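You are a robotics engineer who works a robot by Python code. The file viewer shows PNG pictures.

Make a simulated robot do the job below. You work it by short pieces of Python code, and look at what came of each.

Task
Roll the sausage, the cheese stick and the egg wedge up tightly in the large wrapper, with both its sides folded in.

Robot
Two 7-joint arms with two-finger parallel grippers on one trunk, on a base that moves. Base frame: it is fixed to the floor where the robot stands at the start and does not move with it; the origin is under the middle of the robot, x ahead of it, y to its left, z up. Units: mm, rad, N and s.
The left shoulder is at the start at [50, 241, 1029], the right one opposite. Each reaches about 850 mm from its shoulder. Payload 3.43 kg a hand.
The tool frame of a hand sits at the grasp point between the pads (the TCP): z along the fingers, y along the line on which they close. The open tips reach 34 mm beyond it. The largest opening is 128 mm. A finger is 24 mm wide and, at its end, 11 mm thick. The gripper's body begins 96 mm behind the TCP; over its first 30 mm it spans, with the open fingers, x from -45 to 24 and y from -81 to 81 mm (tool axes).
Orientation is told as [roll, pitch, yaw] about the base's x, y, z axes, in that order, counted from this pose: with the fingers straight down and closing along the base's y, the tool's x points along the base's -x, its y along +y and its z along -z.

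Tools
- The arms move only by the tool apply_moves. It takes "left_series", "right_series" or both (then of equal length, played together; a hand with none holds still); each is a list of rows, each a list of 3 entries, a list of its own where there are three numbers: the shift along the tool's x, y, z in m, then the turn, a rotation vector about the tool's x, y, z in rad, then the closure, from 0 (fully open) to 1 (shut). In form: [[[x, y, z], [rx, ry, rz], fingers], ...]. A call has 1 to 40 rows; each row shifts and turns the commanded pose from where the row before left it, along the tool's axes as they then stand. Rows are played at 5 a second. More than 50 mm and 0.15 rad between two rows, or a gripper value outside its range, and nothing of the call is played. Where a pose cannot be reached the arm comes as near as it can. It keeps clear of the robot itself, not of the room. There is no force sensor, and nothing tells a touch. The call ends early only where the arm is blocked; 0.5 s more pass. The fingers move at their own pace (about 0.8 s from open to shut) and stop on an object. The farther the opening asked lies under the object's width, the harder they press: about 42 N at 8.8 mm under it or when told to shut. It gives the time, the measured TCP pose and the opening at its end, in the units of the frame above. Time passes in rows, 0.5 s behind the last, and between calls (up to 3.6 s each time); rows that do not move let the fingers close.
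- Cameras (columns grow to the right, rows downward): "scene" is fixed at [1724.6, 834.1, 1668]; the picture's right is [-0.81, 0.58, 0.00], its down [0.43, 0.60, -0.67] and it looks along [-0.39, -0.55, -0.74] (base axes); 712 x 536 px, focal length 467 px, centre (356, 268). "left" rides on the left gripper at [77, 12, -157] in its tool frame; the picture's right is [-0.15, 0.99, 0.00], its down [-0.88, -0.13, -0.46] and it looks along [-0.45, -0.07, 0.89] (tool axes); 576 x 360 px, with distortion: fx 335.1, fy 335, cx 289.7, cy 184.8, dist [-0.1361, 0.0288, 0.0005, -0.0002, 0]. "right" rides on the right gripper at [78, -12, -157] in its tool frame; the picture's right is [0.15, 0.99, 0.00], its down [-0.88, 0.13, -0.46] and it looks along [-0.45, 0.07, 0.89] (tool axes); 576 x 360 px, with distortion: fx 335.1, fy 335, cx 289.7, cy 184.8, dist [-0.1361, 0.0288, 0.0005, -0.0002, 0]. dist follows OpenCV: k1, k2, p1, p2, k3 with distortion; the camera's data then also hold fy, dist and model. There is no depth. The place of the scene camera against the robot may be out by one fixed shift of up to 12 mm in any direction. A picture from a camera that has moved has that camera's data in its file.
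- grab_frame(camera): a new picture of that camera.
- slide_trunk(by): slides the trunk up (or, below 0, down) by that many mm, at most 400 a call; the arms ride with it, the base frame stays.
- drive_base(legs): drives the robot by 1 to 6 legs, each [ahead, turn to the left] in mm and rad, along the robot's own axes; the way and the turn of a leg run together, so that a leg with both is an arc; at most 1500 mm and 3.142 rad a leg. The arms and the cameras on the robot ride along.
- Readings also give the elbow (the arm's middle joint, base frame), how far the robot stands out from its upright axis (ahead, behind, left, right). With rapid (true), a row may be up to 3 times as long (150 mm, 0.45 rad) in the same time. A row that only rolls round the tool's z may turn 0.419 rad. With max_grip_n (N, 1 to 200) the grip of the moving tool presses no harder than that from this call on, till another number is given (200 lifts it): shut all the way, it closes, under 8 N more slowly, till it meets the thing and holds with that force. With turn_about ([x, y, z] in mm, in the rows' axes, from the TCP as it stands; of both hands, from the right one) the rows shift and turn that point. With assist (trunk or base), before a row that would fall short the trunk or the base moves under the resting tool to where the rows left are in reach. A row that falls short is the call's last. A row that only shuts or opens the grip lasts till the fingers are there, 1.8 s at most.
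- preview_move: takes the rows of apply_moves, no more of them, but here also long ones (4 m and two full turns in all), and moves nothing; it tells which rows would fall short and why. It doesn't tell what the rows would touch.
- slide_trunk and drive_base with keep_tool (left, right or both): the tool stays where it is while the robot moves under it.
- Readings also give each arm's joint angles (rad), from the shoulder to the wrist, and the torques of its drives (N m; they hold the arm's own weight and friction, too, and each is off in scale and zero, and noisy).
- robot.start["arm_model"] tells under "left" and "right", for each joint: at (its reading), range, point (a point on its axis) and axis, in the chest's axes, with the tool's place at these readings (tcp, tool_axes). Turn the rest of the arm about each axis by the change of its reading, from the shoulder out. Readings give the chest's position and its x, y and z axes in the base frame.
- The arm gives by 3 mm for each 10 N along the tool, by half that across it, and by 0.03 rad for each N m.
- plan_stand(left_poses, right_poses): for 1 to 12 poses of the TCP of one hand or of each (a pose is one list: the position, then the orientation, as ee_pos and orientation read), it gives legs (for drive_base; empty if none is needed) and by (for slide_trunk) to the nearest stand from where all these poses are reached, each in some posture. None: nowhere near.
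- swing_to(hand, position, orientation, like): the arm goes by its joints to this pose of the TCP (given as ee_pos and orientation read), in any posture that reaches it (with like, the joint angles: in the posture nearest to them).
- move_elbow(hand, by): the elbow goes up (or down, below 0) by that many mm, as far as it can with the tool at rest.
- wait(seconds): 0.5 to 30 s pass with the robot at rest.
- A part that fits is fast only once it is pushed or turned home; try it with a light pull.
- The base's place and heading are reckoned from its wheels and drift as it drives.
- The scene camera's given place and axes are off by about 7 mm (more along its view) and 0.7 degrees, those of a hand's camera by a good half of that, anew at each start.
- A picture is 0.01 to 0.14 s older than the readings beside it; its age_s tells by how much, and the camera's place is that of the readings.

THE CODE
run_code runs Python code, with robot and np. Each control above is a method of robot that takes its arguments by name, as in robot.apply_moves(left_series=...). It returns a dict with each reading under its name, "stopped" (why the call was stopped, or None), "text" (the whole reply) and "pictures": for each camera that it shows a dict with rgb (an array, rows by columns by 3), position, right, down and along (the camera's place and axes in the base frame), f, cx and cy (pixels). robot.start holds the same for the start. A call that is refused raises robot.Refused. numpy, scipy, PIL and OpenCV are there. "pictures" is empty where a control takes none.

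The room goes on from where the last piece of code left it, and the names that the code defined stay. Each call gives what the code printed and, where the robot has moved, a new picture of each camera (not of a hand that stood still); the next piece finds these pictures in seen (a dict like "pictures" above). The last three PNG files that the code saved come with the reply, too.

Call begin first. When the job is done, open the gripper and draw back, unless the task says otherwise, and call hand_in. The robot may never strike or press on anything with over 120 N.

Request:
begin()

```text
The code runs in /workdir/runs/start0.
t: 0.0
left_ee_pos: [512.1, 326.9, 978.2]
left_orientation: [-0.001, 0.001, 0.003]
left_finger_gap: 128.0
left_joint angles: [1.799, 0.813, -1.321, 1.333, 1.635, -2.011, 0.555]
left_joint torques: [12.84, -1.72, 6.12, -0.09, 0.01, 0.02, -0.08]
left_elbow: [269.0, 450.5, 1086.6]
right_ee_pos: [432.9, -85.2, 1032.2]
right_orientation: [-0.001, -0.001, 0.0]
right_finger_gap: 127.7
right_joint angles: [1.918, 0.363, -1.265, 1.482, -1.255, 2.011, -1.901]
right_joint torques: [10.34, 0.87, 8.17, -1.08, 0.01, 0.04, -0.03]
right_elbow: [329.0, -331.6, 1133.4]
trunk travel left (down, up): [-200.0, 201.0]
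robot x, y, heading: [1.5, 1.2, 0.002]
stands out: [558.0, 280.0, 519.0, 402.0]
chest position: [-0.5, -0.6, 1028.9]
chest axes: [[1.0, 0.0, 0.0], [0.0, 1.0, 0.0], [0.0, 0.0, 1.0]]
at 0 s; pictures: scene, right, left
```

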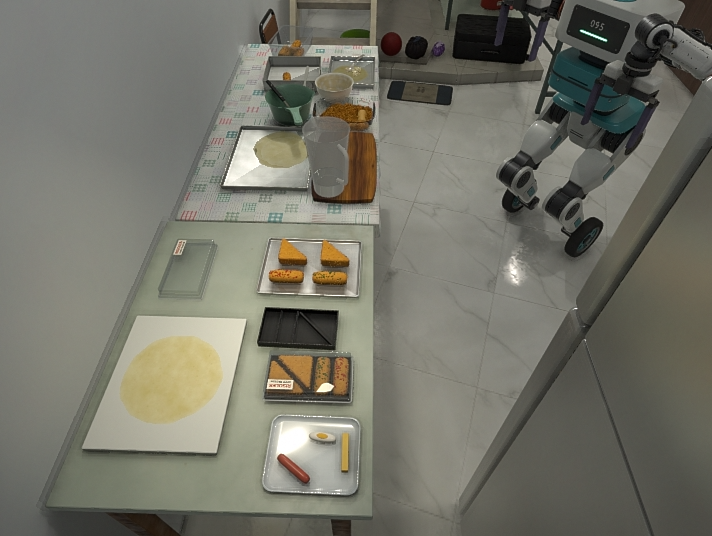

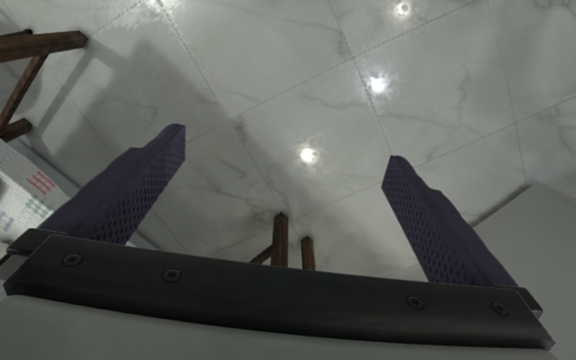

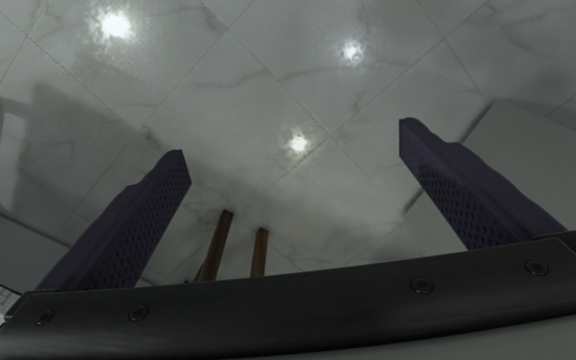

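```python
import numpy as np, cv2
from PIL import Image
s=robot.start
for k,v in s.items():
    if k not in('pictures','text'): print(k, v)
p=s['pictures']
for c in p:
    print(c,{k:v for k,v in p[c].items() if k!='rgb'})
im=p['scene']['rgb']
Image.fromarray(im[200:536,20:420]).resize((1400,1176),Image.LANCZOS).save('a.png')
Image.fromarray(im).resize((1424,1072),Image.LANCZOS).save('b.png')
```

```text
stopped None
t 0.0
left_ee_pos [512.1, 326.9, 978.2]
left_orientation [-0.001, 0.001, 0.003]
left_finger_gap 128.0
left_joint angles [1.799, 0.813, -1.321, 1.333, 1.635, -2.011, 0.555]
left_joint torques [12.84, -1.72, 6.12, -0.09, 0.01, 0.02, -0.08]
left_elbow [269.0, 450.5, 1086.6]
right_ee_pos [432.9, -85.2, 1032.2]
right_orientation [-0.001, -0.001, 0.0]
right_finger_gap 127.7
right_joint angles [1.918, 0.363, -1.265, 1.482, -1.255, 2.011, -1.901]
right_joint torques [10.34, 0.87, 8.17, -1.08, 0.01, 0.04, -0.03]
right_elbow [329.0, -331.6, 1133.4]
trunk travel left (down, up) [-200.0, 201.0]
robot x, y, heading [1.5, 1.2, 0.002]
stands out [558.0, 280.0, 519.0, 402.0]
chest position [-0.5, -0.6, 1028.9]
chest axes [[1.0, 0.0, 0.0], [0.0, 1.0, 0.0], [0.0, 0.0, 1.0]]
arm_model {'left': {'at': [1.79996, 0.81332, -1.32191, 1.33308, 1.6352, -2.0101, 0.55571], 'range': [[-1.15192, 2.96706], [-0.40143, 2.56563], [-2.56563, 2.56563], [0.03491, 2.51327], [-2.86234, 2.86234], [-2.00713, 2.00713], [-3.00197, 3.00197]], 'point': [[50.0, 176.7, 0.0], [50.0, 241.1, 0.0], [112.2, 308.7, 14.5], [270.0, 453.1, 56.4], [354.0, 424.6, 98.3], [511.0, 327.5, 185.1], [511.0, 327.5, 130.1]], 'axis': [[0.0, -1.0, 0.0], [-0.2271, 0.0, 0.9739], [-0.6691, -0.7266, -0.156], [0.3944, -0.1692, -0.9032], [-0.7697, 0.4761, -0.4253], [-0.5263, -0.8503, 0.0007], [0.0004, 0.0006, 1.0]], 'slides': [False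, False, False, False, False, False, False], 'tcp': [510.9, 327.4, -50.9], 'tool_axes': [[-1.0, -0.0015, 0.0004], [-0.0015, 1.0, -0.0006], [-0.0004, -0.0006, -1.0]]}, 'right': {'at': [1.91812, 0.36373, -1.26501, 1.48144, -1.25472, 2.00992, -1.90154], 'range': [[-1.15192, 2.96706], [-0.40143, 2.56563], [-2.56563, 2.56563], [0.03491, 2.51327], [-2.86234, 2.86234], [-2.00713, 2.00713], [-3.00197, 3.00197]], 'point': [[50.0, -176.8, 0.0], [50.0, -241.2, 0.0], [131.7, -274.2, 29.6], [326.7, -333.6, 106.6], [372.1, -260.1, 153.0], [432.1, -85.5, 239.8], [432.1, -85.5, 184.8]], 'axis': [[0.0, -1.0, 0.0], [0.3404, 0.0, -0.9403], [0.8788, -0.3558, 0.3181], [-0.4253, -0.2813, 0.8602], [0.2941, 0.8559, 0.4253], [-0.9457, 0.3249, 0.0], [0.0001, 0.0001, -1.0]], 'slides': [False, False, False, False, False, False, False], 'tcp': [432.1, -85.5, 3.8], 'tool_axes': [[-1.0, 0.0003, -0.0001], [0.0003, 1.0, 0.0001], [0.0001, 0.0001, -1.0]]}}
scene {'position': array([1724.6,  834.1, 1668. ]), 'right': array([-0.8127,  0.5827,  0.    ]), 'down': array([ 0.4321,  0.6027, -0.6708]), 'along': array([-0.3909, -0.5452, -0.7416]), 'f': 466.6, 'cx': 356.0, 'cy': 268.0, 'age_s': 0.042}
right {'position': array([ 354. ,  -96.6, 1189.3]), 'right': array([-1.449e-01,  9.895e-01,  9.000e-04]), 'down': array([0.8815, 0.1287, 0.4542]), 'along': array([ 0.4493,  0.0667, -0.8909]), 'f': 335.1, 'cx': 289.7, 'cy': 184.8, 'fy': 335.0, 'dist': array([-0.1361,  0.0288,  0.0005, -0.0002,  0.    ]), 'model': 'radial', 'age_s': 0.019}
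left {'position': array([ 433.9,  339.7, 1134.6]), 'right': array([ 1.452e-01,  9.894e-01, -5.000e-04]), 'down': array([ 0.8805, -0.129 ,  0.4563]), 'along': array([ 0.4514, -0.0666, -0.8899]), 'f': 335.1, 'cx': 289.7, 'cy': 184.8, 'fy': 335.0, 'dist': array([-0.1361,  0.0288,  0.0005, -0.0002,  0.    ]), 'model': 'radial', 'age_s': 0.014}
at 0 s; pictures: a.png, b.png
```

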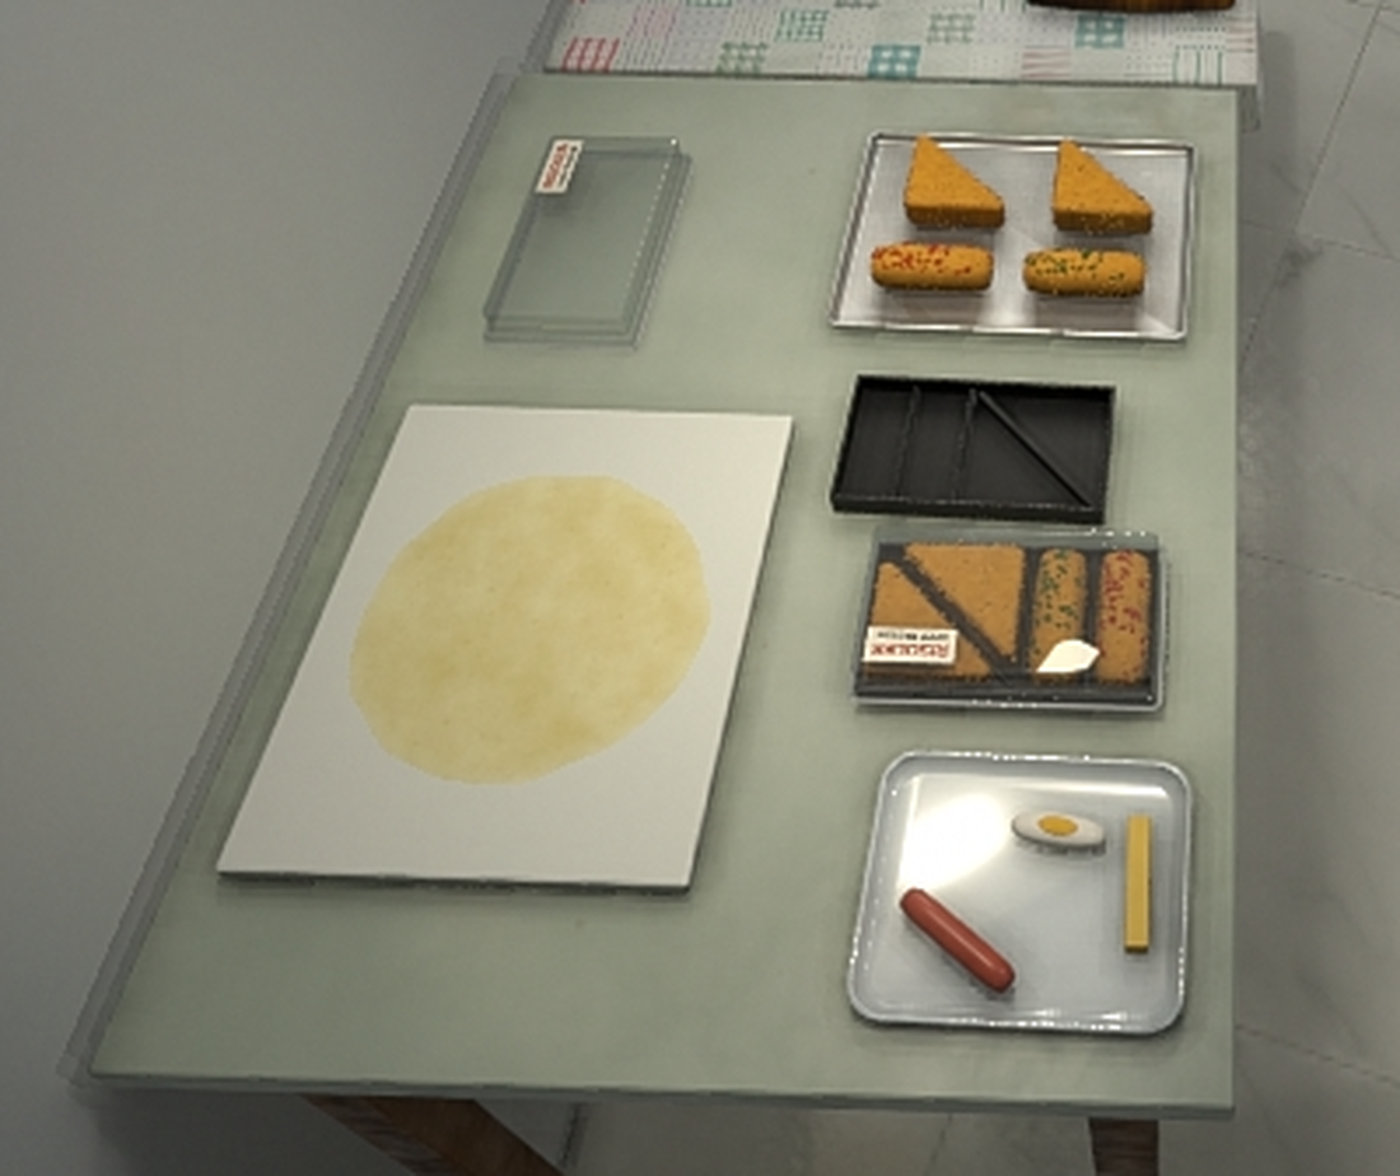

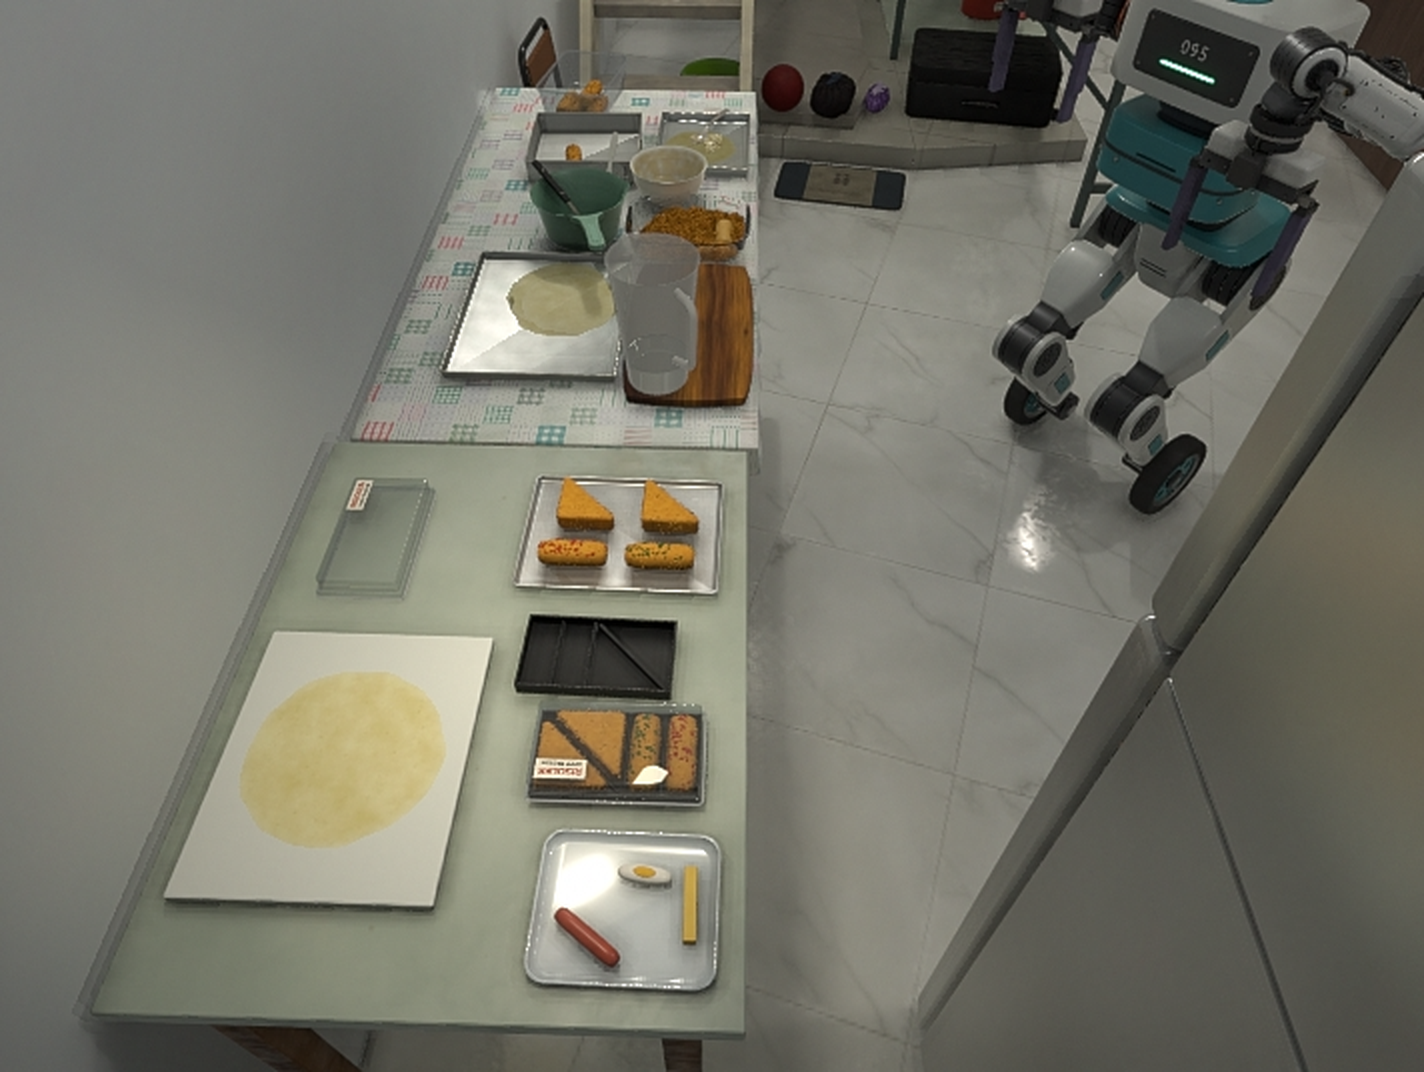

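```python
def ray(cam,u,v):
    if 'dist' in cam:
        K=np.array([[cam['f'],0,cam['cx']],[0,cam['fy'],cam['cy']],[0,0,1]])
        x,y=cv2.undistortPointsIter(np.array([[[u,v]]],float),K,np.array(cam['dist'],float),None,None,(3,50,1e-9))[0,0]
    else:
        x=(u-cam['cx'])/cam['f'];y=(v-cam['cy'])/cam['f']
    d=x*np.array(cam['right'])+y*np.array(cam['down'])+np.array(cam['along'])
    return np.array(cam['position'],float),d/np.linalg.norm(d)
def bp(cam,u,v,z):
    o,d=ray(cam,u,v); return o+d*(z-o[2])/d[2]
def proj(cam,P):
    P=np.atleast_2d(np.array(P,float))-cam['position']
    c=np.stack([P@cam['right'],P@cam['down'],P@cam['along']],1)
    x=c[:,0]/c[:,2];y=c[:,1]/c[:,2]
    if 'dist' in cam:
        k1,k2,p1,p2,k3=cam['dist'];r2=x*x+y*y;f=1+k1*r2+k2*r2*r2
        x,y=x*f+2*p1*x*y+p2*(r2+2*x*x),y*f+p1*(r2+2*y*y)+2*p2*x*y
    return np.stack([cam['cx']+cam['f']*x,cam['cy']+cam.get('fy',cam['f'])*y],1)
np.set_printoptions(precision=1,suppress=True,linewidth=160)
S0=p['scene']
pts={'tab_fr_far':(373,226),'tab_fr_near':(372,516),'tab_bk_near':(47,507),'tab_bk_far':(167,222),'t2_far':(378,46),'b1':(137,316),'b2':(246,319),'b3':(217,453),'b4':(83,449),'wrap':(171,379),'saus':(293,468),'egg':(322,437),'cheese':(345,452)}
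for z in (700,750,800,850,900):
    print(z,{k:bp(S0,*v,z)[:2].round(0).tolist() for k,v in pts.items()})
for k,v in {'fridge_bot':(459,514),'wheelL':(584,254),'wheelR':(512,212),'mat':(452,105)}.items(): print(k,bp(S0,*v,0))
for z in (0,500,1000,1200,1400): print(z,bp(S0,578,312,z),bp(S0,712,80,z))
```

```text
700 {'tab_fr_far': [1072.0, 12.0], 'tab_fr_near': [1558.0, 653.0], 'tab_bk_near': [2053.0, 279.0], 'tab_bk_far': [1575.0, -371.0], 't2_far': [270.0, -1009.0], 'b1': [1766.0, -70.0], 'b2': [1544.0, 102.0], 'b3': [1746.0, 373.0], 'b4': [1968.0, 204.0], 'wrap': [1761.0, 154.0], 'saus': [1634.0, 490.0], 'egg': [1552.0, 471.0], 'cheese': [1531.0, 525.0]}
750 {'tab_fr_far': [1106.0, 55.0], 'tab_fr_near': [1567.0, 663.0], 'tab_bk_near': [2036.0, 308.0], 'tab_bk_far': [1583.0, -308.0], 't2_far': [345.0, -914.0], 'b1': [1764.0, -23.0], 'b2': [1553.0, 139.0], 'b3': [1745.0, 397.0], 'b4': [1956.0, 236.0], 'wrap': [1759.0, 189.0], 'saus': [1639.0, 508.0], 'egg': [1561.0, 490.0], 'cheese': [1541.0, 541.0]}
800 {'tab_fr_far': [1139.0, 97.0], 'tab_fr_near': [1575.0, 672.0], 'tab_bk_near': [2019.0, 336.0], 'tab_bk_far': [1591.0, -246.0], 't2_far': [420.0, -819.0], 'b1': [1762.0, 24.0], 'b2': [1563.0, 177.0], 'b3': [1744.0, 421.0], 'b4': [1943.0, 269.0], 'wrap': [1757.0, 225.0], 'saus': [1644.0, 526.0], 'egg': [1570.0, 508.0], 'cheese': [1551.0, 557.0]}
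850 {'tab_fr_far': [1173.0, 140.0], 'tab_fr_near': [1584.0, 681.0], 'tab_bk_near': [2002.0, 365.0], 'tab_bk_far': [1598.0, -184.0], 't2_far': [495.0, -724.0], 'b1': [1760.0, 71.0], 'b2': [1572.0, 215.0], 'b3': [1743.0, 445.0], 'b4': [1931.0, 301.0], 'wrap': [1756.0, 260.0], 'saus': [1648.0, 544.0], 'egg': [1579.0, 527.0], 'cheese': [1561.0, 573.0]}
900 {'tab_fr_far': [1207.0, 182.0], 'tab_fr_near': [1592.0, 691.0], 'tab_bk_near': [1985.0, 394.0], 'tab_bk_far': [1606.0, -122.0], 't2_far': [571.0, -628.0], 'b1': [1758.0, 117.0], 'b2': [1581.0, 253.0], 'b3': [1742.0, 468.0], 'b4': [1918.0, 334.0], 'wrap': [1754.0, 295.0], 'saus': [1653.0, 561.0], 'egg': [1588.0, 546.0], 'cheese': [1571.0, 589.0]}
fridge_bot [1203.   683.6    0. ]
wheelL [-127.2  190.1    0. ]
wheelR [ -78.1 -232.5   -0. ]
mat [ -606.9 -1256.7     0. ]
0 [197.6 396.6   0. ] [-2469.3  -381.4     0. ]
500 [655.3 527.7 500. ] [-1212.1   -17.    500. ]
1000 [1113.1  658.9 1000. ] [  45.   347.3 1000. ]
1200 [1296.2  711.3 1200. ] [ 547.9  493.1 1200. ]
1400 [1479.3  763.8 1400. ] [1050.8  638.8 1400. ]
at 0 s; pictures: none, as the robot has not moved
```

```python
for z in (1050,1100,1150): print(z,bp(S0,585,341,z),bp(S0,650,535,z),bp(S0,578,309,z))
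Image.fromarray(im[60:536,400:712]).resize((936,1428),Image.LANCZOS).save('a.png')
def topview(cam,z,c,ang,w,h,sc):
    # c centre, ang: direction which is up in the image
    U=np.array([np.cos(ang),np.sin(ang)]);V=np.array([-np.sin(ang),np.cos(ang)])
    jj,ii=np.meshgrid(np.arange(w),np.arange(h))
    xy=np.array(c)[None,None,:2]+((h/2-ii)/sc)[...,None]*U+((w/2-jj)/sc)[...,None]*V
    P=np.concatenate([xy.reshape(-1,2),np.full((w*h,1),z)],1)
    uv=proj(cam,P).astype(np.float32).reshape(h,w,2)
    return cv2.remap(cam['rgb'],uv[...,0],uv[...,1],cv2.INTER_CUBIC)
Image.fromarray(topview(S0,750,(1560,180),-0.649,1200,900,1.1)).save('b.png')
```

```text
1050 [1197.4  713.7 1050. ] [1364.5  925.7 1050. ] [1153.6  668.1 1050. ]
1100 [1240.1  723.4 1100. ] [1393.7  918.3 1100. ] [1199.8  681.6 1100. ]
1150 [1282.7  733.2 1150. ] [1422.8  910.9 1150. ] [1246.  695. 1150.]
at 0 s; pictures: a.png, b.png
```

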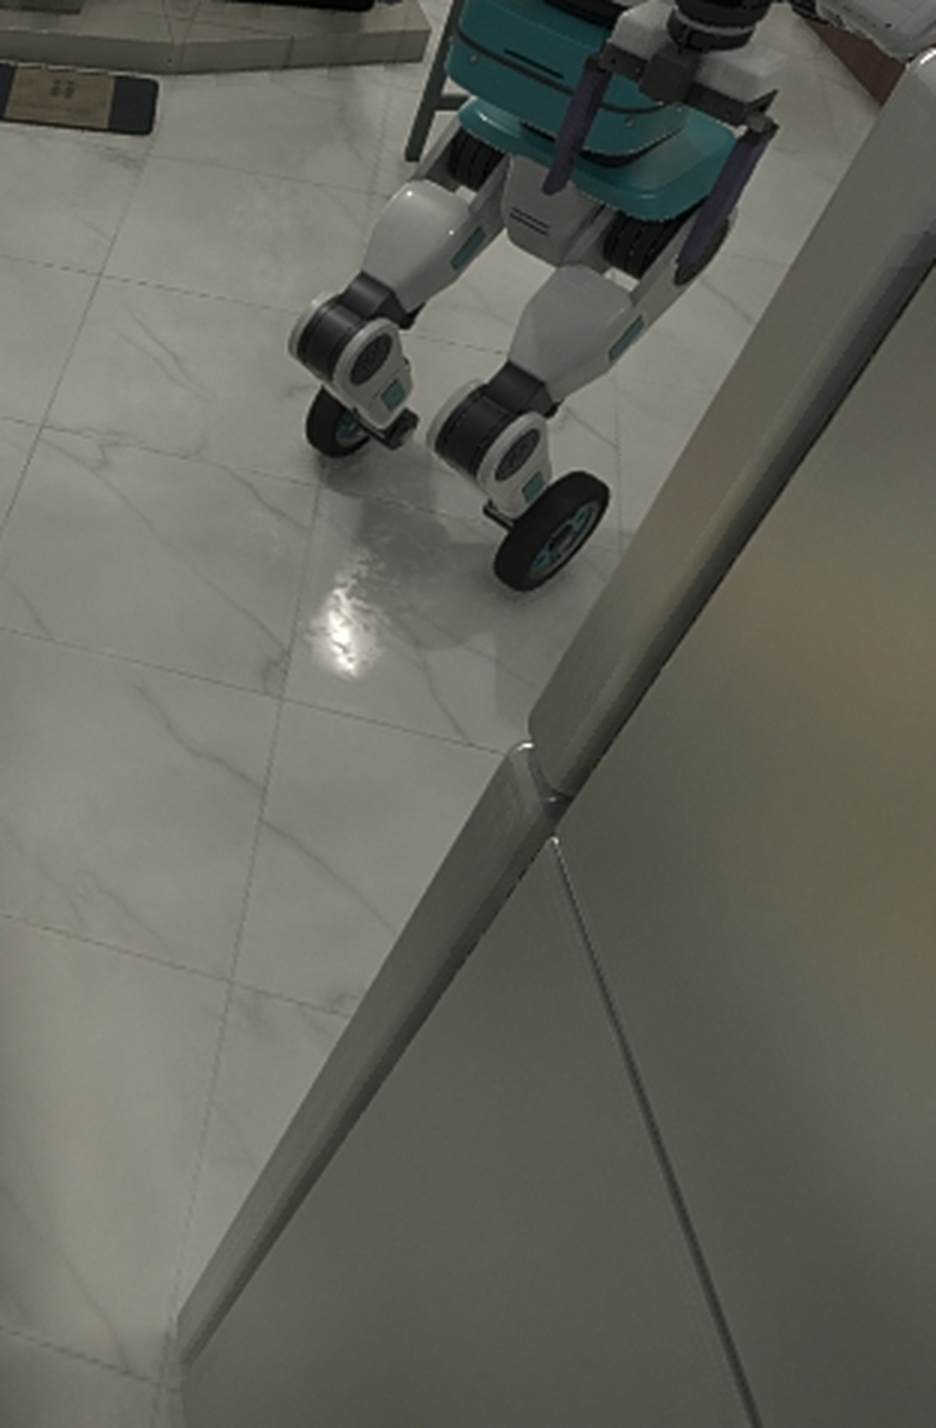

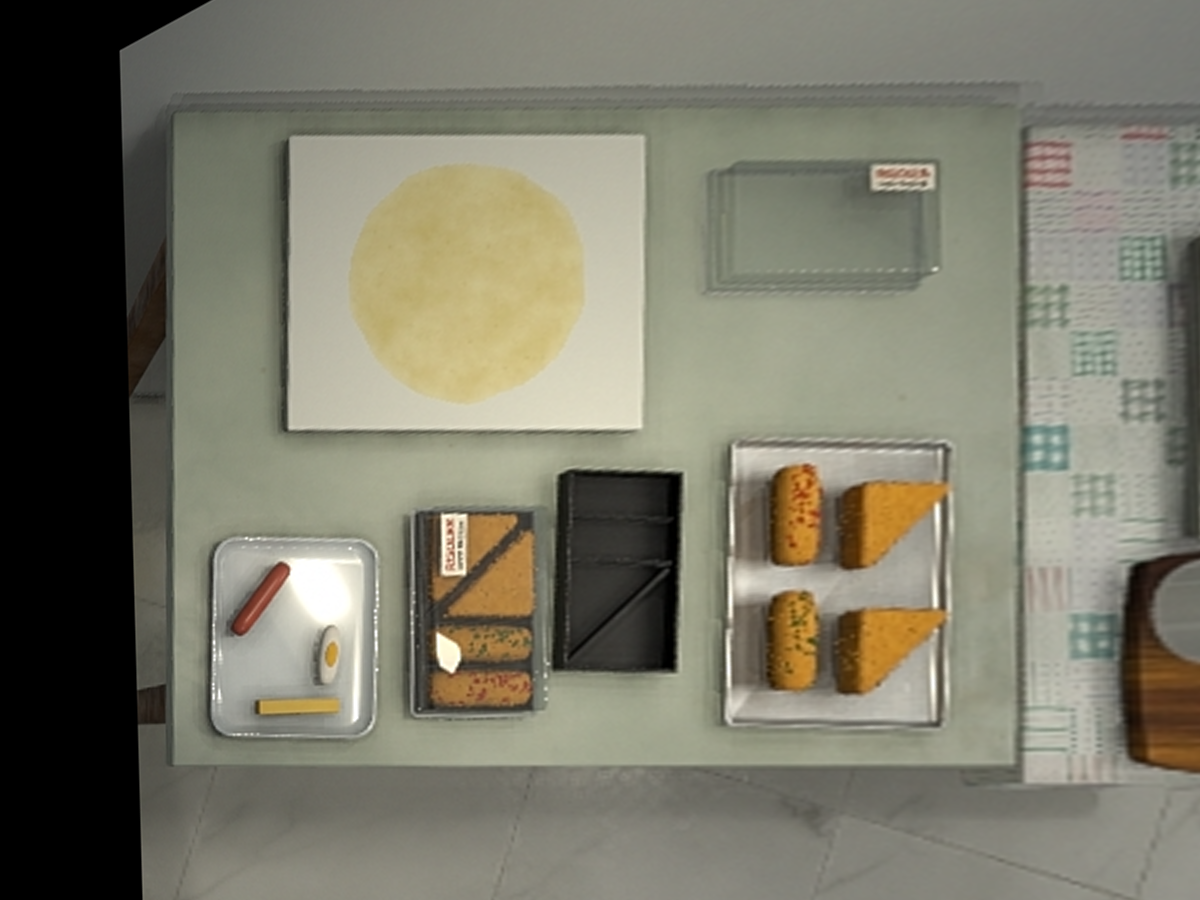

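```python
from scipy.spatial.transform import Rotation as Rot
from scipy.optimize import least_squares
AM=robot.start['arm_model']
R0=np.diag([-1.,1,-1])
def ori2R(o): return Rot.from_euler('xyz',o).as_matrix()@R0
def R2ori(R): return Rot.from_matrix(R@R0.T).as_euler('xyz')
def rodr(a,t):
    K=np.array([[0,-a[2],a[1]],[a[2],0,-a[0]],[-a[1],a[0],0]]);return np.eye(3)+np.sin(t)*K+(1-np.cos(t))*K@K
_AM={h:dict(at=np.array(m['at']),pt=np.array(m['point']),ax=np.array(m['axis'])/np.linalg.norm(m['axis'],axis=1)[:,None],tcp=np.array(m['tcp']),R=np.array(m['tool_axes']).T,rg=np.array(m['range'])) for h,m in AM.items()}
def fk(h,q):
    m=_AM[h];R=np.eye(3);t=np.zeros(3);pts=[]
    for i in range(7):
        pts.append(R@m['pt'][i]+t)
        Ri=rodr(m['ax'][i],q[i]-m['at'][i]);ti=m['pt'][i]-Ri@m['pt'][i]
        t=R@ti+t;R=R@Ri
    return R@m['tcp']+t,R@m['R'],np.array(pts)
def ik(h,P,R,q0,w=0.5,extra=None):
    m=_AM[h];lo=m['rg'][:,0]+0.02;hi=m['rg'][:,1]-0.02
    def f(q):
        p_,R_,pts=fk(h,q)
        r=[p_-P,200*Rot.from_matrix(R_@R.T).as_rotvec(),w*(q-q0)]
        if extra: r.append(np.atleast_1d(extra(q,pts)))
        return np.concatenate(r)
    r=least_squares(f,np.clip(q0,lo+1e-3,hi-1e-3),bounds=(lo,hi),max_nfev=60)
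    return r.x,np.linalg.norm(r.fun[:6])
TH=-0.649
Ut=np.array([np.cos(TH),np.sin(TH),0]);Vt=np.array([-np.sin(TH),np.cos(TH),0]);Zt=np.array([0,0,1.])
RT=np.stack([Ut,Vt,Zt],1)
def T2B(p): return RT@np.array(p,float)
def B2T(p): return np.array(p,float)@RT
for k,v in pts.items(): print(k,B2T(bp(S0,*v,750)))
print(B2T(bp(S0,459,514,0)))
print('other wrapper',B2T(bp(S0,254,149,760)),B2T(bp(S0,308,149,760)),B2T(bp(S0,283,131,760)),B2T(bp(S0,280,168,760)))
print('legs',B2T(bp(S0,342,521,500)),B2T(bp(S0,342,521,300)))
for h in ('left','right'):
    print(fk(h,np.zeros(7)))
```

```text
tab_fr_far [847.6 711.9 750. ]
tab_fr_near [ 847.4 1474.9  750. ]
tab_bk_near [1436.5 1475.9  750. ]
tab_bk_far [1447.4  711.   750. ]
t2_far [ 827.4 -519.6  750. ]
b1 [1419.3 1048.1  750. ]
b2 [1153.2 1049.8  750. ]
b3 [1150.4 1371.   750. ]
b4 [1415.3 1370.3  750. ]
wrap [1287.2 1214.3  750. ]
saus [ 998.7 1395.3  750. ]
egg [ 947.9 1333.8  750. ]
cheese [ 900.7 1362.3  750. ]
[ 545.3 1271.7    0. ]
other wrapper [1254.5  348.   760. ] [1070.4  343.1  760. ] [1170.5  233.   760. ] [1151.1  453.7  760. ]
legs [ 909.2 1423.8  500. ] [ 915.9 1375.4  300. ]
(array([  50. ,  241.2, -846.1]), array([[-1.,  0., -0.],
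       [ 0.,  1.,  0.],
       [ 0.,  0., -1.]]), array([[  50. ,  176.7,    0. ],
       [  50. ,  241.1,    0. ],
       [  50. ,  241.1,  -93. ],
       [  70. ,  241.2, -310. ],
       [  50. ,  241.1, -406.1],
       [  50. ,  241.1, -610.1],
       [  50. ,  241.2, -665.1]]))
(array([  49.9, -241.1, -845.9]), array([[-1.,  0.,  0.],
       [ 0.,  1., -0.],
       [-0., -0., -1.]]), array([[  50. , -176.8,    0. ],
       [  50. , -241.2,    0. ],
       [  50. , -241.1,  -93. ],
       [  70. , -241.2, -309.9],
       [  50. , -241.1, -405.9],
       [  49.9, -241.1, -609.9],
       [  50. , -241.1, -664.9]]))
at 0 s; pictures: none, as the robot has not moved
```

```python
np.set_printoptions(precision=2,suppress=True,linewidth=170)
rng=np.random.default_rng(0)
def Rtool(az,tilt,roll):
    # fingers tilted by 'tilt' from straight down toward azimuth az (base frame); roll 0: camera on the under/near side
    return Rot.from_euler('z',az).as_matrix()@Rot.from_euler('y',-tilt).as_matrix()@R0@Rot.from_euler('z',roll).as_matrix()
for h,sg in (('left',1),('right',-1)):
  for roll in (0,np.pi):
    R=Rtool(0,0.6,roll)
    P=np.array([560,sg*140,-290.])
    sols=[]
    for i in range(12):
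        q0=rng.uniform(_AM[h]['rg'][:,0],_AM[h]['rg'][:,1])
        q,e=ik(h,P,R,q0,0.01,extra=lambda q,pts:0.05*(pts[3][1]-sg*245))
        if e<2: sols.append(tuple(q.round(1)))
    print(h,roll,[np.array(s) for s in set(sols)])
```

```text
left 0 [array([ 2.1,  0.3, -2.5,  1.8, -2.1,  0.7, -1.3]), array([ 0.5,  0. , -0.4,  1.8, -0. , -1.7,  0.4]), array([ 0.6,  0.3, -0.7,  1.8, -2.8,  1.6, -2.4]), array([ 2.1,  0.3, -2.5,  1.8,  1. , -0.7,  1.9])]
left 3.141592653589793 [array([ 2.1,  0.3, -2.5,  1.8, -2.1,  0.7,  1.9]), array([ 0.4, -0.3, -0.1,  1.8,  2.8,  1.6,  0. ]), array([ 0.5,  0. , -0.4,  1.8, -0. , -1.7, -2.8])]
right 0 [array([ 0.5,  0. , -0.4,  1.8, -0. , -1.7,  0.4])]
right 3.141592653589793 [array([ 0.6,  0.3, -0.7,  1.8, -2.8,  1.6,  0.7]), array([ 2.1,  0.3, -2.5,  1.8, -2.1,  0.7,  1.9]), array([ 2.1,  0.3, -2.5,  1.8,  1. , -0.7, -1.3]), array([ 0.4, -0.3, -0.1,  1.8,  2.8,  1.6,  0. ])]
at 0 s; pictures: none, as the robot has not moved
```

```python
ST={}
def upd(r,show=False):
    global ST
    for k,v in r.items():
        if k not in('pictures','text'): ST[k]=v
    if r.get('stopped'): print('STOPPED:',r['stopped'])
    if show: print(r['text'])
    return r
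upd(robot.slide_trunk(by=150),True)
cz=ST['chest position'][2]
for h,sg in (('left',1),('right',-1)):
    R=Rtool(0,0.6,0);P=np.array([540,sg*140,-220.])
    q,e=ik(h,P,R,np.array([0.5,0,-0.4,1.8,0,-1.7,0.4]),0.01,extra=lambda q,pts:0.05*(pts[3][1]-sg*250))
    print(q,e)
    try:
        upd(robot.swing_to(hand=h,position=(P+[0,0,cz]).tolist(),orientation=R2ori(R).tolist(),like=q.tolist()),True)
    except robot.Refused as ex: print('ref',ex)
```

```text
t: 2.4
left_ee_pos: [511.4, 326.4, 1127.7]
left_orientation: [-0.001, 0.003, 0.003]
left_finger_gap: 128.0
left_joint angles: [1.805, 0.812, -1.325, 1.328, 1.637, -2.012, 0.555]
left_joint torques: [13.55, -2.3, 5.84, -0.51, 0.06, -0.09, -0.08]
left_elbow: [272.6, 450.6, 1234.5]
right_ee_pos: [431.9, -85.7, 1182.4]
right_orientation: [-0.001, -0.001, 0.0]
right_finger_gap: 127.7
right_joint angles: [1.92, 0.361, -1.262, 1.478, -1.255, 2.014, -1.901]
right_joint torques: [10.56, 0.35, 8.58, -1.75, -0.06, 0.18, -0.05]
right_elbow: [326.8, -332.9, 1279.7]
trunk travel left (down, up): [-350.0, 51.0]
robot x, y, heading: [1.5, 1.2, 0.002]
stands out: [558.0, 280.0, 519.0, 402.0]
chest position: [-1.4, 0.3, 1176.6]
chest axes: [[1.0, 0.0, -0.0001], [0.0, 1.0, 0.0], [0.0001, 0.0, 1.0]]
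[ 0.59  0.05 -0.38  1.97  0.05 -1.93  0.4 ] 1.6284364881720007e-07
t: 4.8
left_ee_pos: [538.8, 140.0, 957.4]
left_orientation: [-0.007, -0.599, 0.002]
left_finger_gap: 128.0
left_joint angles: [0.798, 0.403, -0.717, 1.967, 0.452, -1.822, 0.826]
left_joint torques: [12.07, 0.3, 4.27, 3.27, -0.4, 0.54, -0.13]
left_elbow: [266.7, 351.6, 986.6]
right_ee_pos: [432.7, -85.8, 1182.6]
right_orientation: [-0.001, -0.001, 0.0]
right_finger_gap: 127.7
right_joint angles: [1.922, 0.365, -1.269, 1.482, -1.251, 2.007, -1.902]
right_joint torques: [9.87, 1.13, 7.79, -1.27, -0.11, -0.07, 0.06]
right_elbow: [325.2, -331.9, 1285.6]
trunk travel left (down, up): [-350.0, 51.0]
robot x, y, heading: [1.5, 1.2, 0.002]
stands out: [569.0, 280.0, 420.0, 402.0]
chest position: [1.0, 0.6, 1178.4]
chest axes: [[1.0, 0.0, 0.0002], [0.0, 1.0, -0.0001], [-0.0002, 0.0001, 1.0]]
[ 0.59  0.05 -0.38  1.97  0.05 -1.93  0.4 ] 1.628931122688861e-07
t: 10.3
left_ee_pos: [538.9, 140.2, 956.9]
left_orientation: [-0.003, -0.599, 0.002]
left_finger_gap: 128.0
left_joint angles: [0.796, 0.403, -0.716, 1.965, 0.45, -1.82, 0.822]
left_joint torques: [11.58, -0.11, 4.45, 3.48, -0.39, 0.44, -0.04]
left_elbow: [266.7, 351.6, 986.6]
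right_ee_pos: [540.7, -139.4, 957.1]
right_orientation: [-0.003, -0.6, -0.002]
right_finger_gap: 127.7
right_joint angles: [0.801, 0.403, -0.723, 1.963, 0.449, -1.826, 0.827]
right_joint torques: [9.44, 0.13, 5.55, 3.21, -0.46, 0.41, -0.04]
right_elbow: [268.0, -352.0, 986.9]
trunk travel left (down, up): [-350.0, 51.0]
robot x, y, heading: [1.5, 1.2, 0.002]
stands out: [569.0, 280.0, 420.0, 420.0]
chest position: [0.4, -0.3, 1179.9]
chest axes: [[1.0, 0.0, 0.0], [0.0, 1.0, 0.0], [0.0, 0.0, 1.0]]
at 10 s; pictures: scene, right, left
```

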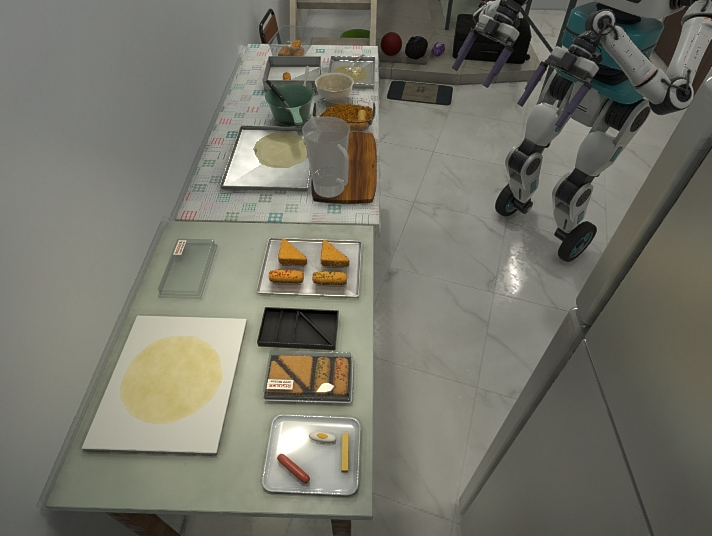

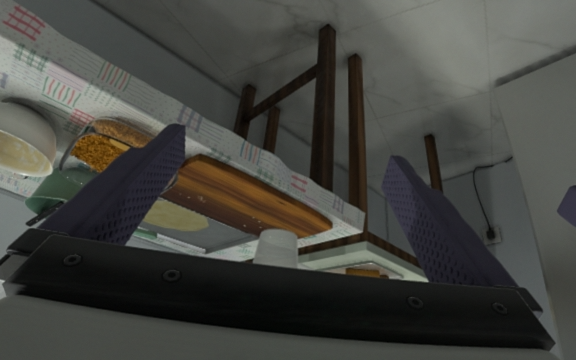

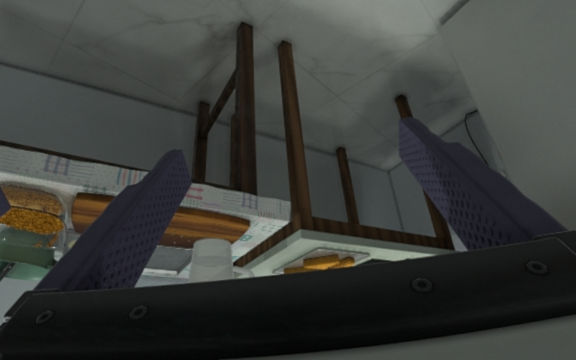

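```python
def tri(*obs):
    A=np.zeros((3,3));b=np.zeros(3);rs=[]
    for cam,u,v in obs:
        o,d=ray(cam,u,v);M=np.eye(3)-np.outer(d,d);A+=M;b+=M@o;rs.append((o,M))
    P=np.linalg.solve(A,b);return P,[round(float(np.linalg.norm(M@(P-o))),1) for o,M in rs]
L=seen['left'];Rr=seen['right'];S=seen['scene']
P,e=tri((L,299,237),(Rr,366,239),(S,374,226));print(B2T(P),e)
for n,c,uv in (('leg1',L,(285,41)),('leg1',Rr,(355,54)),('leg2',L,(400,95)),('leg2',Rr,(429,135)),('t2leg',L,(245,23)),('fridge',L,(441,22)),('fridge',Rr,(496,82)),('fridge2',Rr,(575,55)),('fridge2',L,(468,1))):
    print(n,B2T(bp(c,*uv,0)))
Image.fromarray(np.vstack([L['rgb'][::-1,::-1],Rr['rgb'][::-1,::-1]])).resize((1152,1440),Image.LANCZOS).point(lambda x:min(255,x*1.6)).save('a.png')
upd(robot.move_elbow(hand='left',by=-80),True)
upd(robot.move_elbow(hand='right',by=-80),True)
```

```text
[836.29 752.42 772.73] [11.7, 13.6, 14.2]
leg1 [872.24 811.39   0.  ]
leg1 [892.1  809.85   0.  ]
leg2 [ 883.17 1425.35    0.  ]
leg2 [ 907.7  1436.31    0.  ]
t2leg [867.47 648.79   0.  ]
fridge [ 521.99 1278.01    0.  ]
fridge [ 532.05 1282.71    0.  ]
fridge2 [ 245.66 1325.66    0.  ]
fridge2 [ 409.68 1294.96    0.  ]
t: 11.4
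left_ee_pos: [539.0, 140.0, 957.1]
left_orientation: [-0.008, -0.599, 0.002]
left_finger_gap: 128.0
left_joint angles: [0.579, 0.049, -0.37, 1.965, 0.051, -1.929, 0.389]
left_joint torques: [11.26, -1.3, 1.39, 4.67, -0.2, 0.53, -0.04]
left_elbow: [238.3, 249.1, 930.0]
left hand out of reach, approached as far as the arm can: row 1
right_ee_pos: [540.8, -139.2, 956.7]
right_orientation: [-0.003, -0.6, -0.001]
right_finger_gap: 127.7
right_joint angles: [0.803, 0.403, -0.724, 1.963, 0.449, -1.826, 0.827]
right_joint torques: [9.69, 0.95, 7.11, 3.73, -0.3, 0.49, 0.03]
right_elbow: [268.0, -349.5, 988.5]
trunk travel left (down, up): [-350.0, 51.0]
robot x, y, heading: [1.5, 1.2, 0.002]
stands out: [569.0, 280.0, 307.0, 419.0]
chest position: [-0.2, 1.1, 1178.7]
chest axes: [[1.0, 0.0, -0.0001], [0.0, 1.0, 0.0001], [0.0001, -0.0001, 1.0]]
t: 12.5
left_ee_pos: [539.1, 140.3, 957.0]
left_orientation: [-0.005, -0.599, 0.001]
left_finger_gap: 128.0
left_joint angles: [0.581, 0.052, -0.375, 1.965, 0.047, -1.929, 0.394]
left_joint torques: [11.68, -1.87, 1.92, 4.5, -0.1, 0.58, -0.09]
left_elbow: [239.0, 250.2, 932.1]
right_ee_pos: [539.9, -139.7, 956.5]
right_orientation: [-0.001, -0.598, -0.001]
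right_finger_gap: 127.7
right_joint angles: [0.583, 0.051, -0.377, 1.963, 0.047, -1.93, 0.394]
right_joint torques: [9.17, -0.39, 2.33, 4.72, -0.28, 0.6, 0.03]
right_elbow: [233.7, -249.9, 929.9]
right hand out of reach, approached as far as the arm can: row 1
trunk travel left (down, up): [-350.0, 51.0]
robot x, y, heading: [1.5, 1.2, 0.002]
stands out: [569.0, 280.0, 308.0, 308.0]
chest position: [-0.2, 1.3, 1178.6]
chest axes: [[1.0, 0.0, -0.0001], [0.0, 1.0, -0.0001], [0.0001, 0.0001, 1.0]]
at 13 s; pictures: scene, a.png
```

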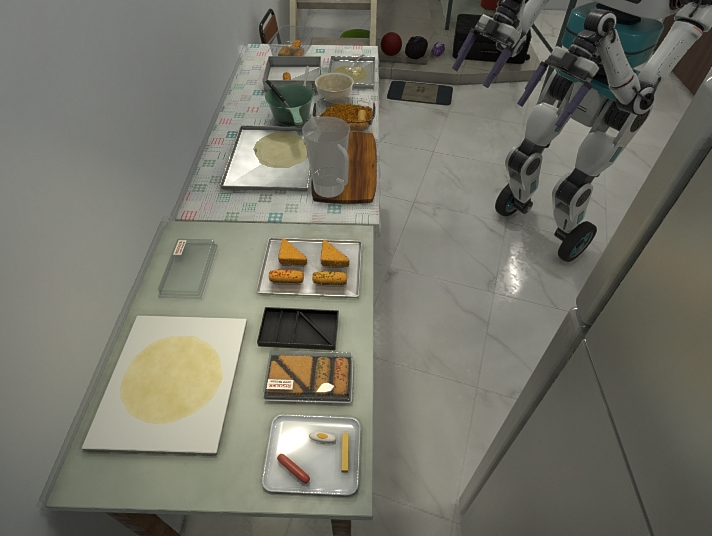

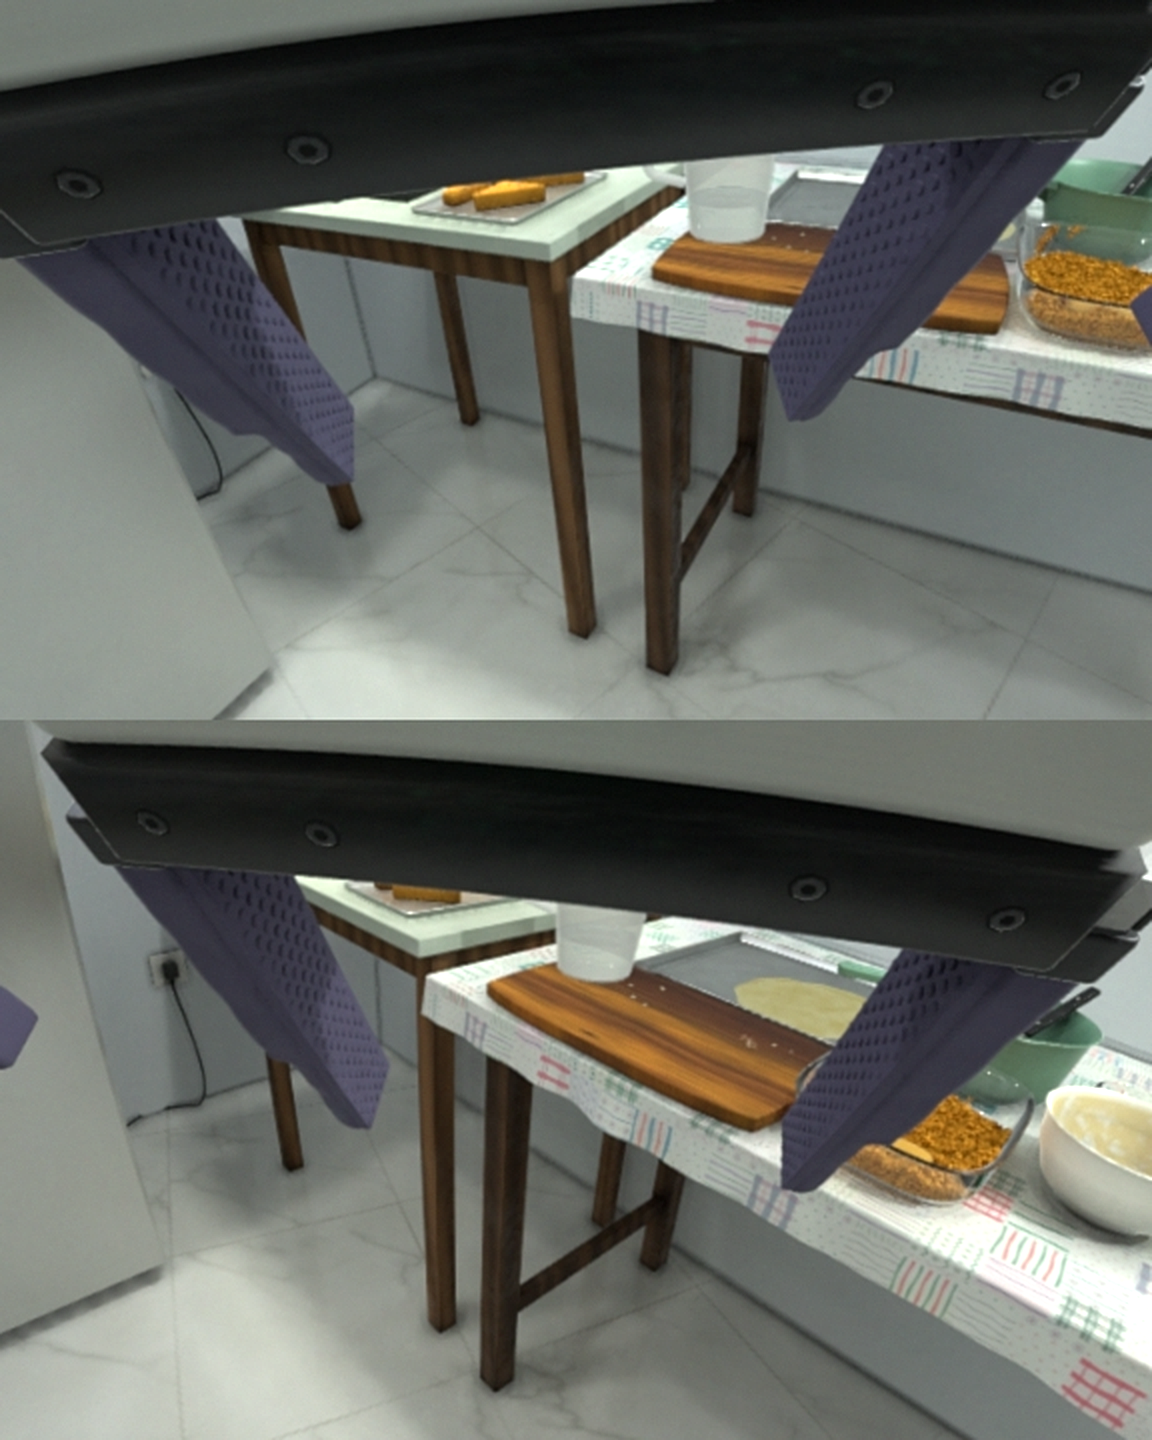

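```python
P,e=tri((L,301,238.5),(Rr,367.5,251),(S,374,226));print(B2T(P),e)
ZT=P[2]
for k,v in pts.items(): print(k,B2T(bp(S0,*v,ZT)))
W=B2T(bp(S0,171,379,ZT+10))
def pose(pt,az,tilt,roll): return list(T2B(pt))+list(R2ori(Rtool(TH+az,tilt,roll)))
for tilt in (0,0.3,0.6):
    for args in (dict(left_poses=[pose(W+[0,0,35],0,tilt,0)]),dict(right_poses=[pose(W+[0,0,35],0.5,tilt,0)]),dict(left_poses=[pose(W+[0,60,35],0,tilt,0)],right_poses=[pose(W+[0,-60,35],0.5,tilt,0)])):
        try:
            r=robot.plan_stand(**args);print(tilt,list(args),r['text'])
        except Exception as ex: print(ex)
```

```text
[838.57 762.97 785.7 ] [9.5, 1.8, 11.1]
tab_fr_far [848.44 750.59 785.7 ]
tab_fr_near [ 848.29 1483.87  785.7 ]
tab_bk_near [1414.45 1484.86  785.7 ]
tab_bk_far [1424.95  749.7   785.7 ]
t2_far [ 829.08 -433.06  785.7 ]
b1 [1397.98 1073.7   785.7 ]
b2 [1142.21 1075.4   785.7 ]
b3 [1139.51 1384.02  785.7 ]
b4 [1394.04 1383.39  785.7 ]
wrap [1270.94 1233.41  785.7 ]
saus [ 993.71 1407.46  785.7 ]
egg [ 944.84 1348.27  785.7 ]
cheese [ 899.45 1375.68  785.7 ]
0 ['left_poses'] legs: [[0.0, 0.367], [1044.6, 0.0], [0.0, -1.937]]
by: -100.0
0 ['right_poses'] legs: [[0.0, 0.367], [1044.6, 0.0], [0.0, 0.681]]
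by: -100.0
0 ['left_poses', 'right_poses'] legs: None
by: None
0.3 ['left_poses'] legs: [[0.0, 0.367], [1044.6, 0.0], [0.0, -1.937]]
by: -100.0
0.3 ['right_poses'] legs: [[0.0, 0.367], [1044.6, 0.0], [0.0, 0.681]]
by: -100.0
0.3 ['left_poses', 'right_poses'] legs: None
by: None
0.6 ['left_poses'] legs: [[0.0, 0.367], [1044.6, 0.0], [0.0, -1.414]]
by: 0.0
0.6 ['right_poses'] legs: [[0.0, 0.367], [1044.6, 0.0], [0.0, 0.157]]
by: -100.0
0.6 ['left_poses', 'right_poses'] legs: None
by: None
at 13 s; pictures: scene
```

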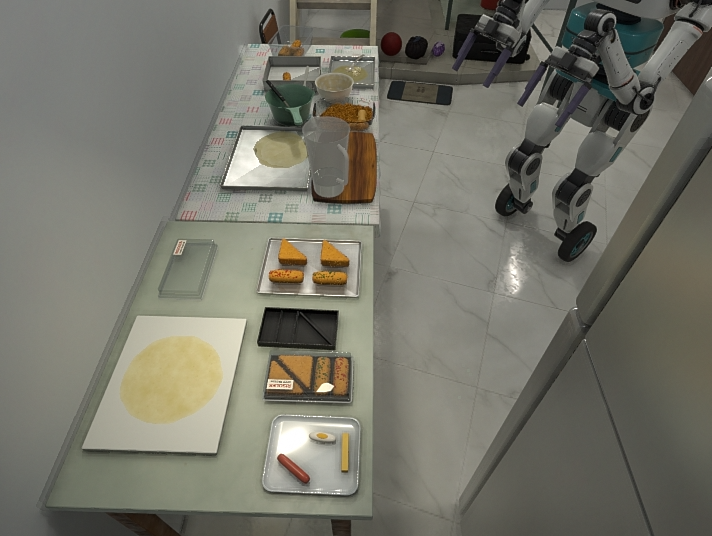

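```python
print('jug',B2T(bp(S0,329,188,790)),[B2T(bp(S0,326,128,z)) for z in (900,950,1000)])
def base_T():
    x,y,h=ST['robot x, y, heading'];p=B2T([x,y,0]);return np.array([p[0],p[1],np.degrees(h-TH)])
upd(robot.drive_base(legs=[[0,np.radians(70-37.3)],[600,0],[0,np.radians(-32)],[300,0]]),True)
print(base_T())
```

```text
jug [981.06 591.25 790.  ] [array([995.45, 439.99, 900.  ]), array([987.27, 522.47, 950.  ]), array([ 979.09,  604.95, 1000.  ])]
t: 20.9
left_ee_pos: [1335.8, 474.4, 957.2]
left_orientation: [-0.006, -0.599, 0.002]
left_finger_gap: 128.0
left_joint angles: [0.581, 0.051, -0.374, 1.965, 0.049, -1.929, 0.393]
left_joint torques: [10.77, -1.16, 1.69, 4.42, -0.15, 0.66, -0.08]
left_elbow: [1031.4, 586.7, 929.9]
right_ee_pos: [1336.8, 194.9, 955.1]
right_orientation: [-0.002, -0.6, 0.002]
right_finger_gap: 127.7
right_joint angles: [0.585, 0.054, -0.382, 1.963, 0.045, -1.93, 0.4]
right_joint torques: [8.3, -0.7, 2.45, 4.79, -0.21, 0.71, -0.03]
right_elbow: [1034.6, 84.9, 928.8]
trunk travel left (down, up): [-350.0, 51.0]
robot x, y, heading: [797.5, 333.8, -0.0]
stands out: [570.0, 280.0, 308.0, 309.0]
chest position: [796.2, 333.4, 1179.3]
chest axes: [[1.0, 0.0025, -0.0004], [-0.0025, 1.0, 0.0], [0.0004, 0.0, 1.0]]
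[433.61 747.94  37.18]
at 21 s; pictures: scene, right, left
```

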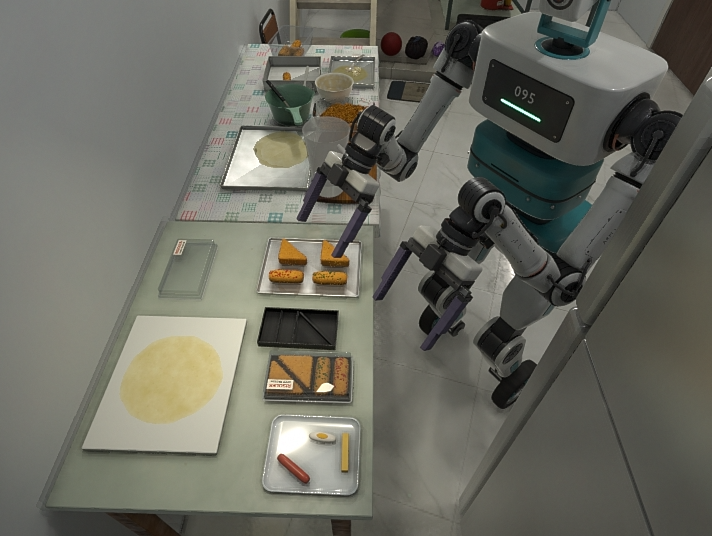

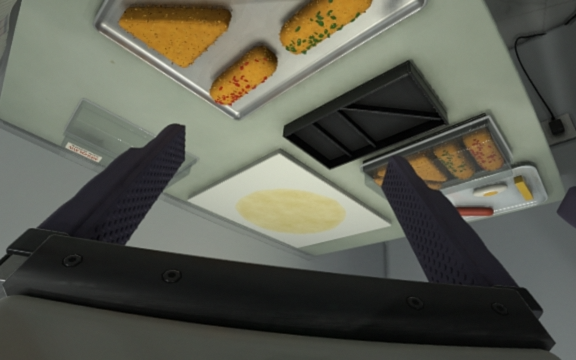

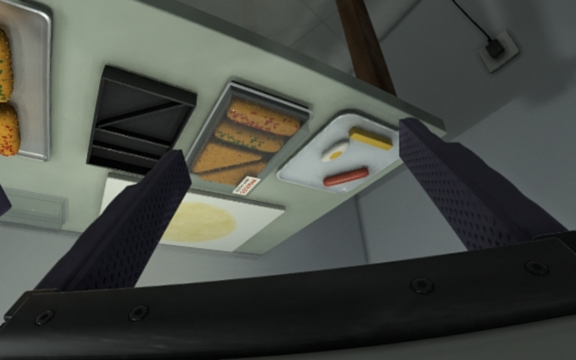

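```python
from PIL import ImageDraw
def tcp(h): return np.array(ST[h+'_ee_pos']),ori2R(ST[h+'_orientation'])
def crop(cam,box,sc,marks=None,name='a.png',gain=1.0,grid=None):
    x0,y0,x1,y1=box
    a=np.clip(cam['rgb'][y0:y1,x0:x1].astype(float)*gain,0,255).astype(np.uint8)
    I=Image.fromarray(a).resize((int((x1-x0)*sc),int((y1-y0)*sc)),Image.BICUBIC)
    d=ImageDraw.Draw(I)
    if marks is not None:
        for u,v in proj(cam,marks):
            X=(u-x0+0.5)*sc;Y=(v-y0+0.5)*sc;d.ellipse([X-3,Y-3,X+3,Y+3],outline='red')
    if grid:
        for u in range((x0//grid+1)*grid,x1,grid): d.line([((u-x0+.5)*sc,0),((u-x0+.5)*sc,8)],fill='yellow');d.text(((u-x0)*sc,10),str(u),fill='yellow')
        for v in range((y0//grid+1)*grid,y1,grid): d.line([(0,(v-y0+.5)*sc),(8,(v-y0+.5)*sc)],fill='yellow');d.text((10,(v-y0)*sc),str(v),fill='yellow')
    if name: I.save(name)
    return I
M=[]
for h in('left','right'):
    P,R=tcp(h);M+= [P+R@[0,64,34],P+R@[0,-64,34]]
S=seen['scene']
x,y,hd=ST['robot x, y, heading']
M+=[[x,y+241,0],[x,y-241,0],[x,y,0],[x+50,y+241,1179],[x+50,y-241,1179]]
crop(S,(280,0,712,430),3,M,gain=1.5,grid=20)
# symmetric pairs -> 3D in robot frame
def sym(uvL,uvR):
    def f(p): return np.concatenate([proj(S,[x+p[0],y+p[1],p[2]])[0]-uvL,proj(S,[x+p[0],y-p[1],p[2]])[0]-uvR])
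    r=least_squares(f,[100,150,600]);return r.x,r.fun
print('knee',sym((502,346),(438,289)))
print('wheel',sym((515,384),(440,316)))
```

```text
knee (array([135.79, 137.57, 485.07]), array([-0.48,  0.52,  0.54, -0.58]))
wheel (array([ 30.4 , 184.04, 204.94]), array([-1.01,  1.04,  1.13, -1.17]))
at 21 s; pictures: a.png
```

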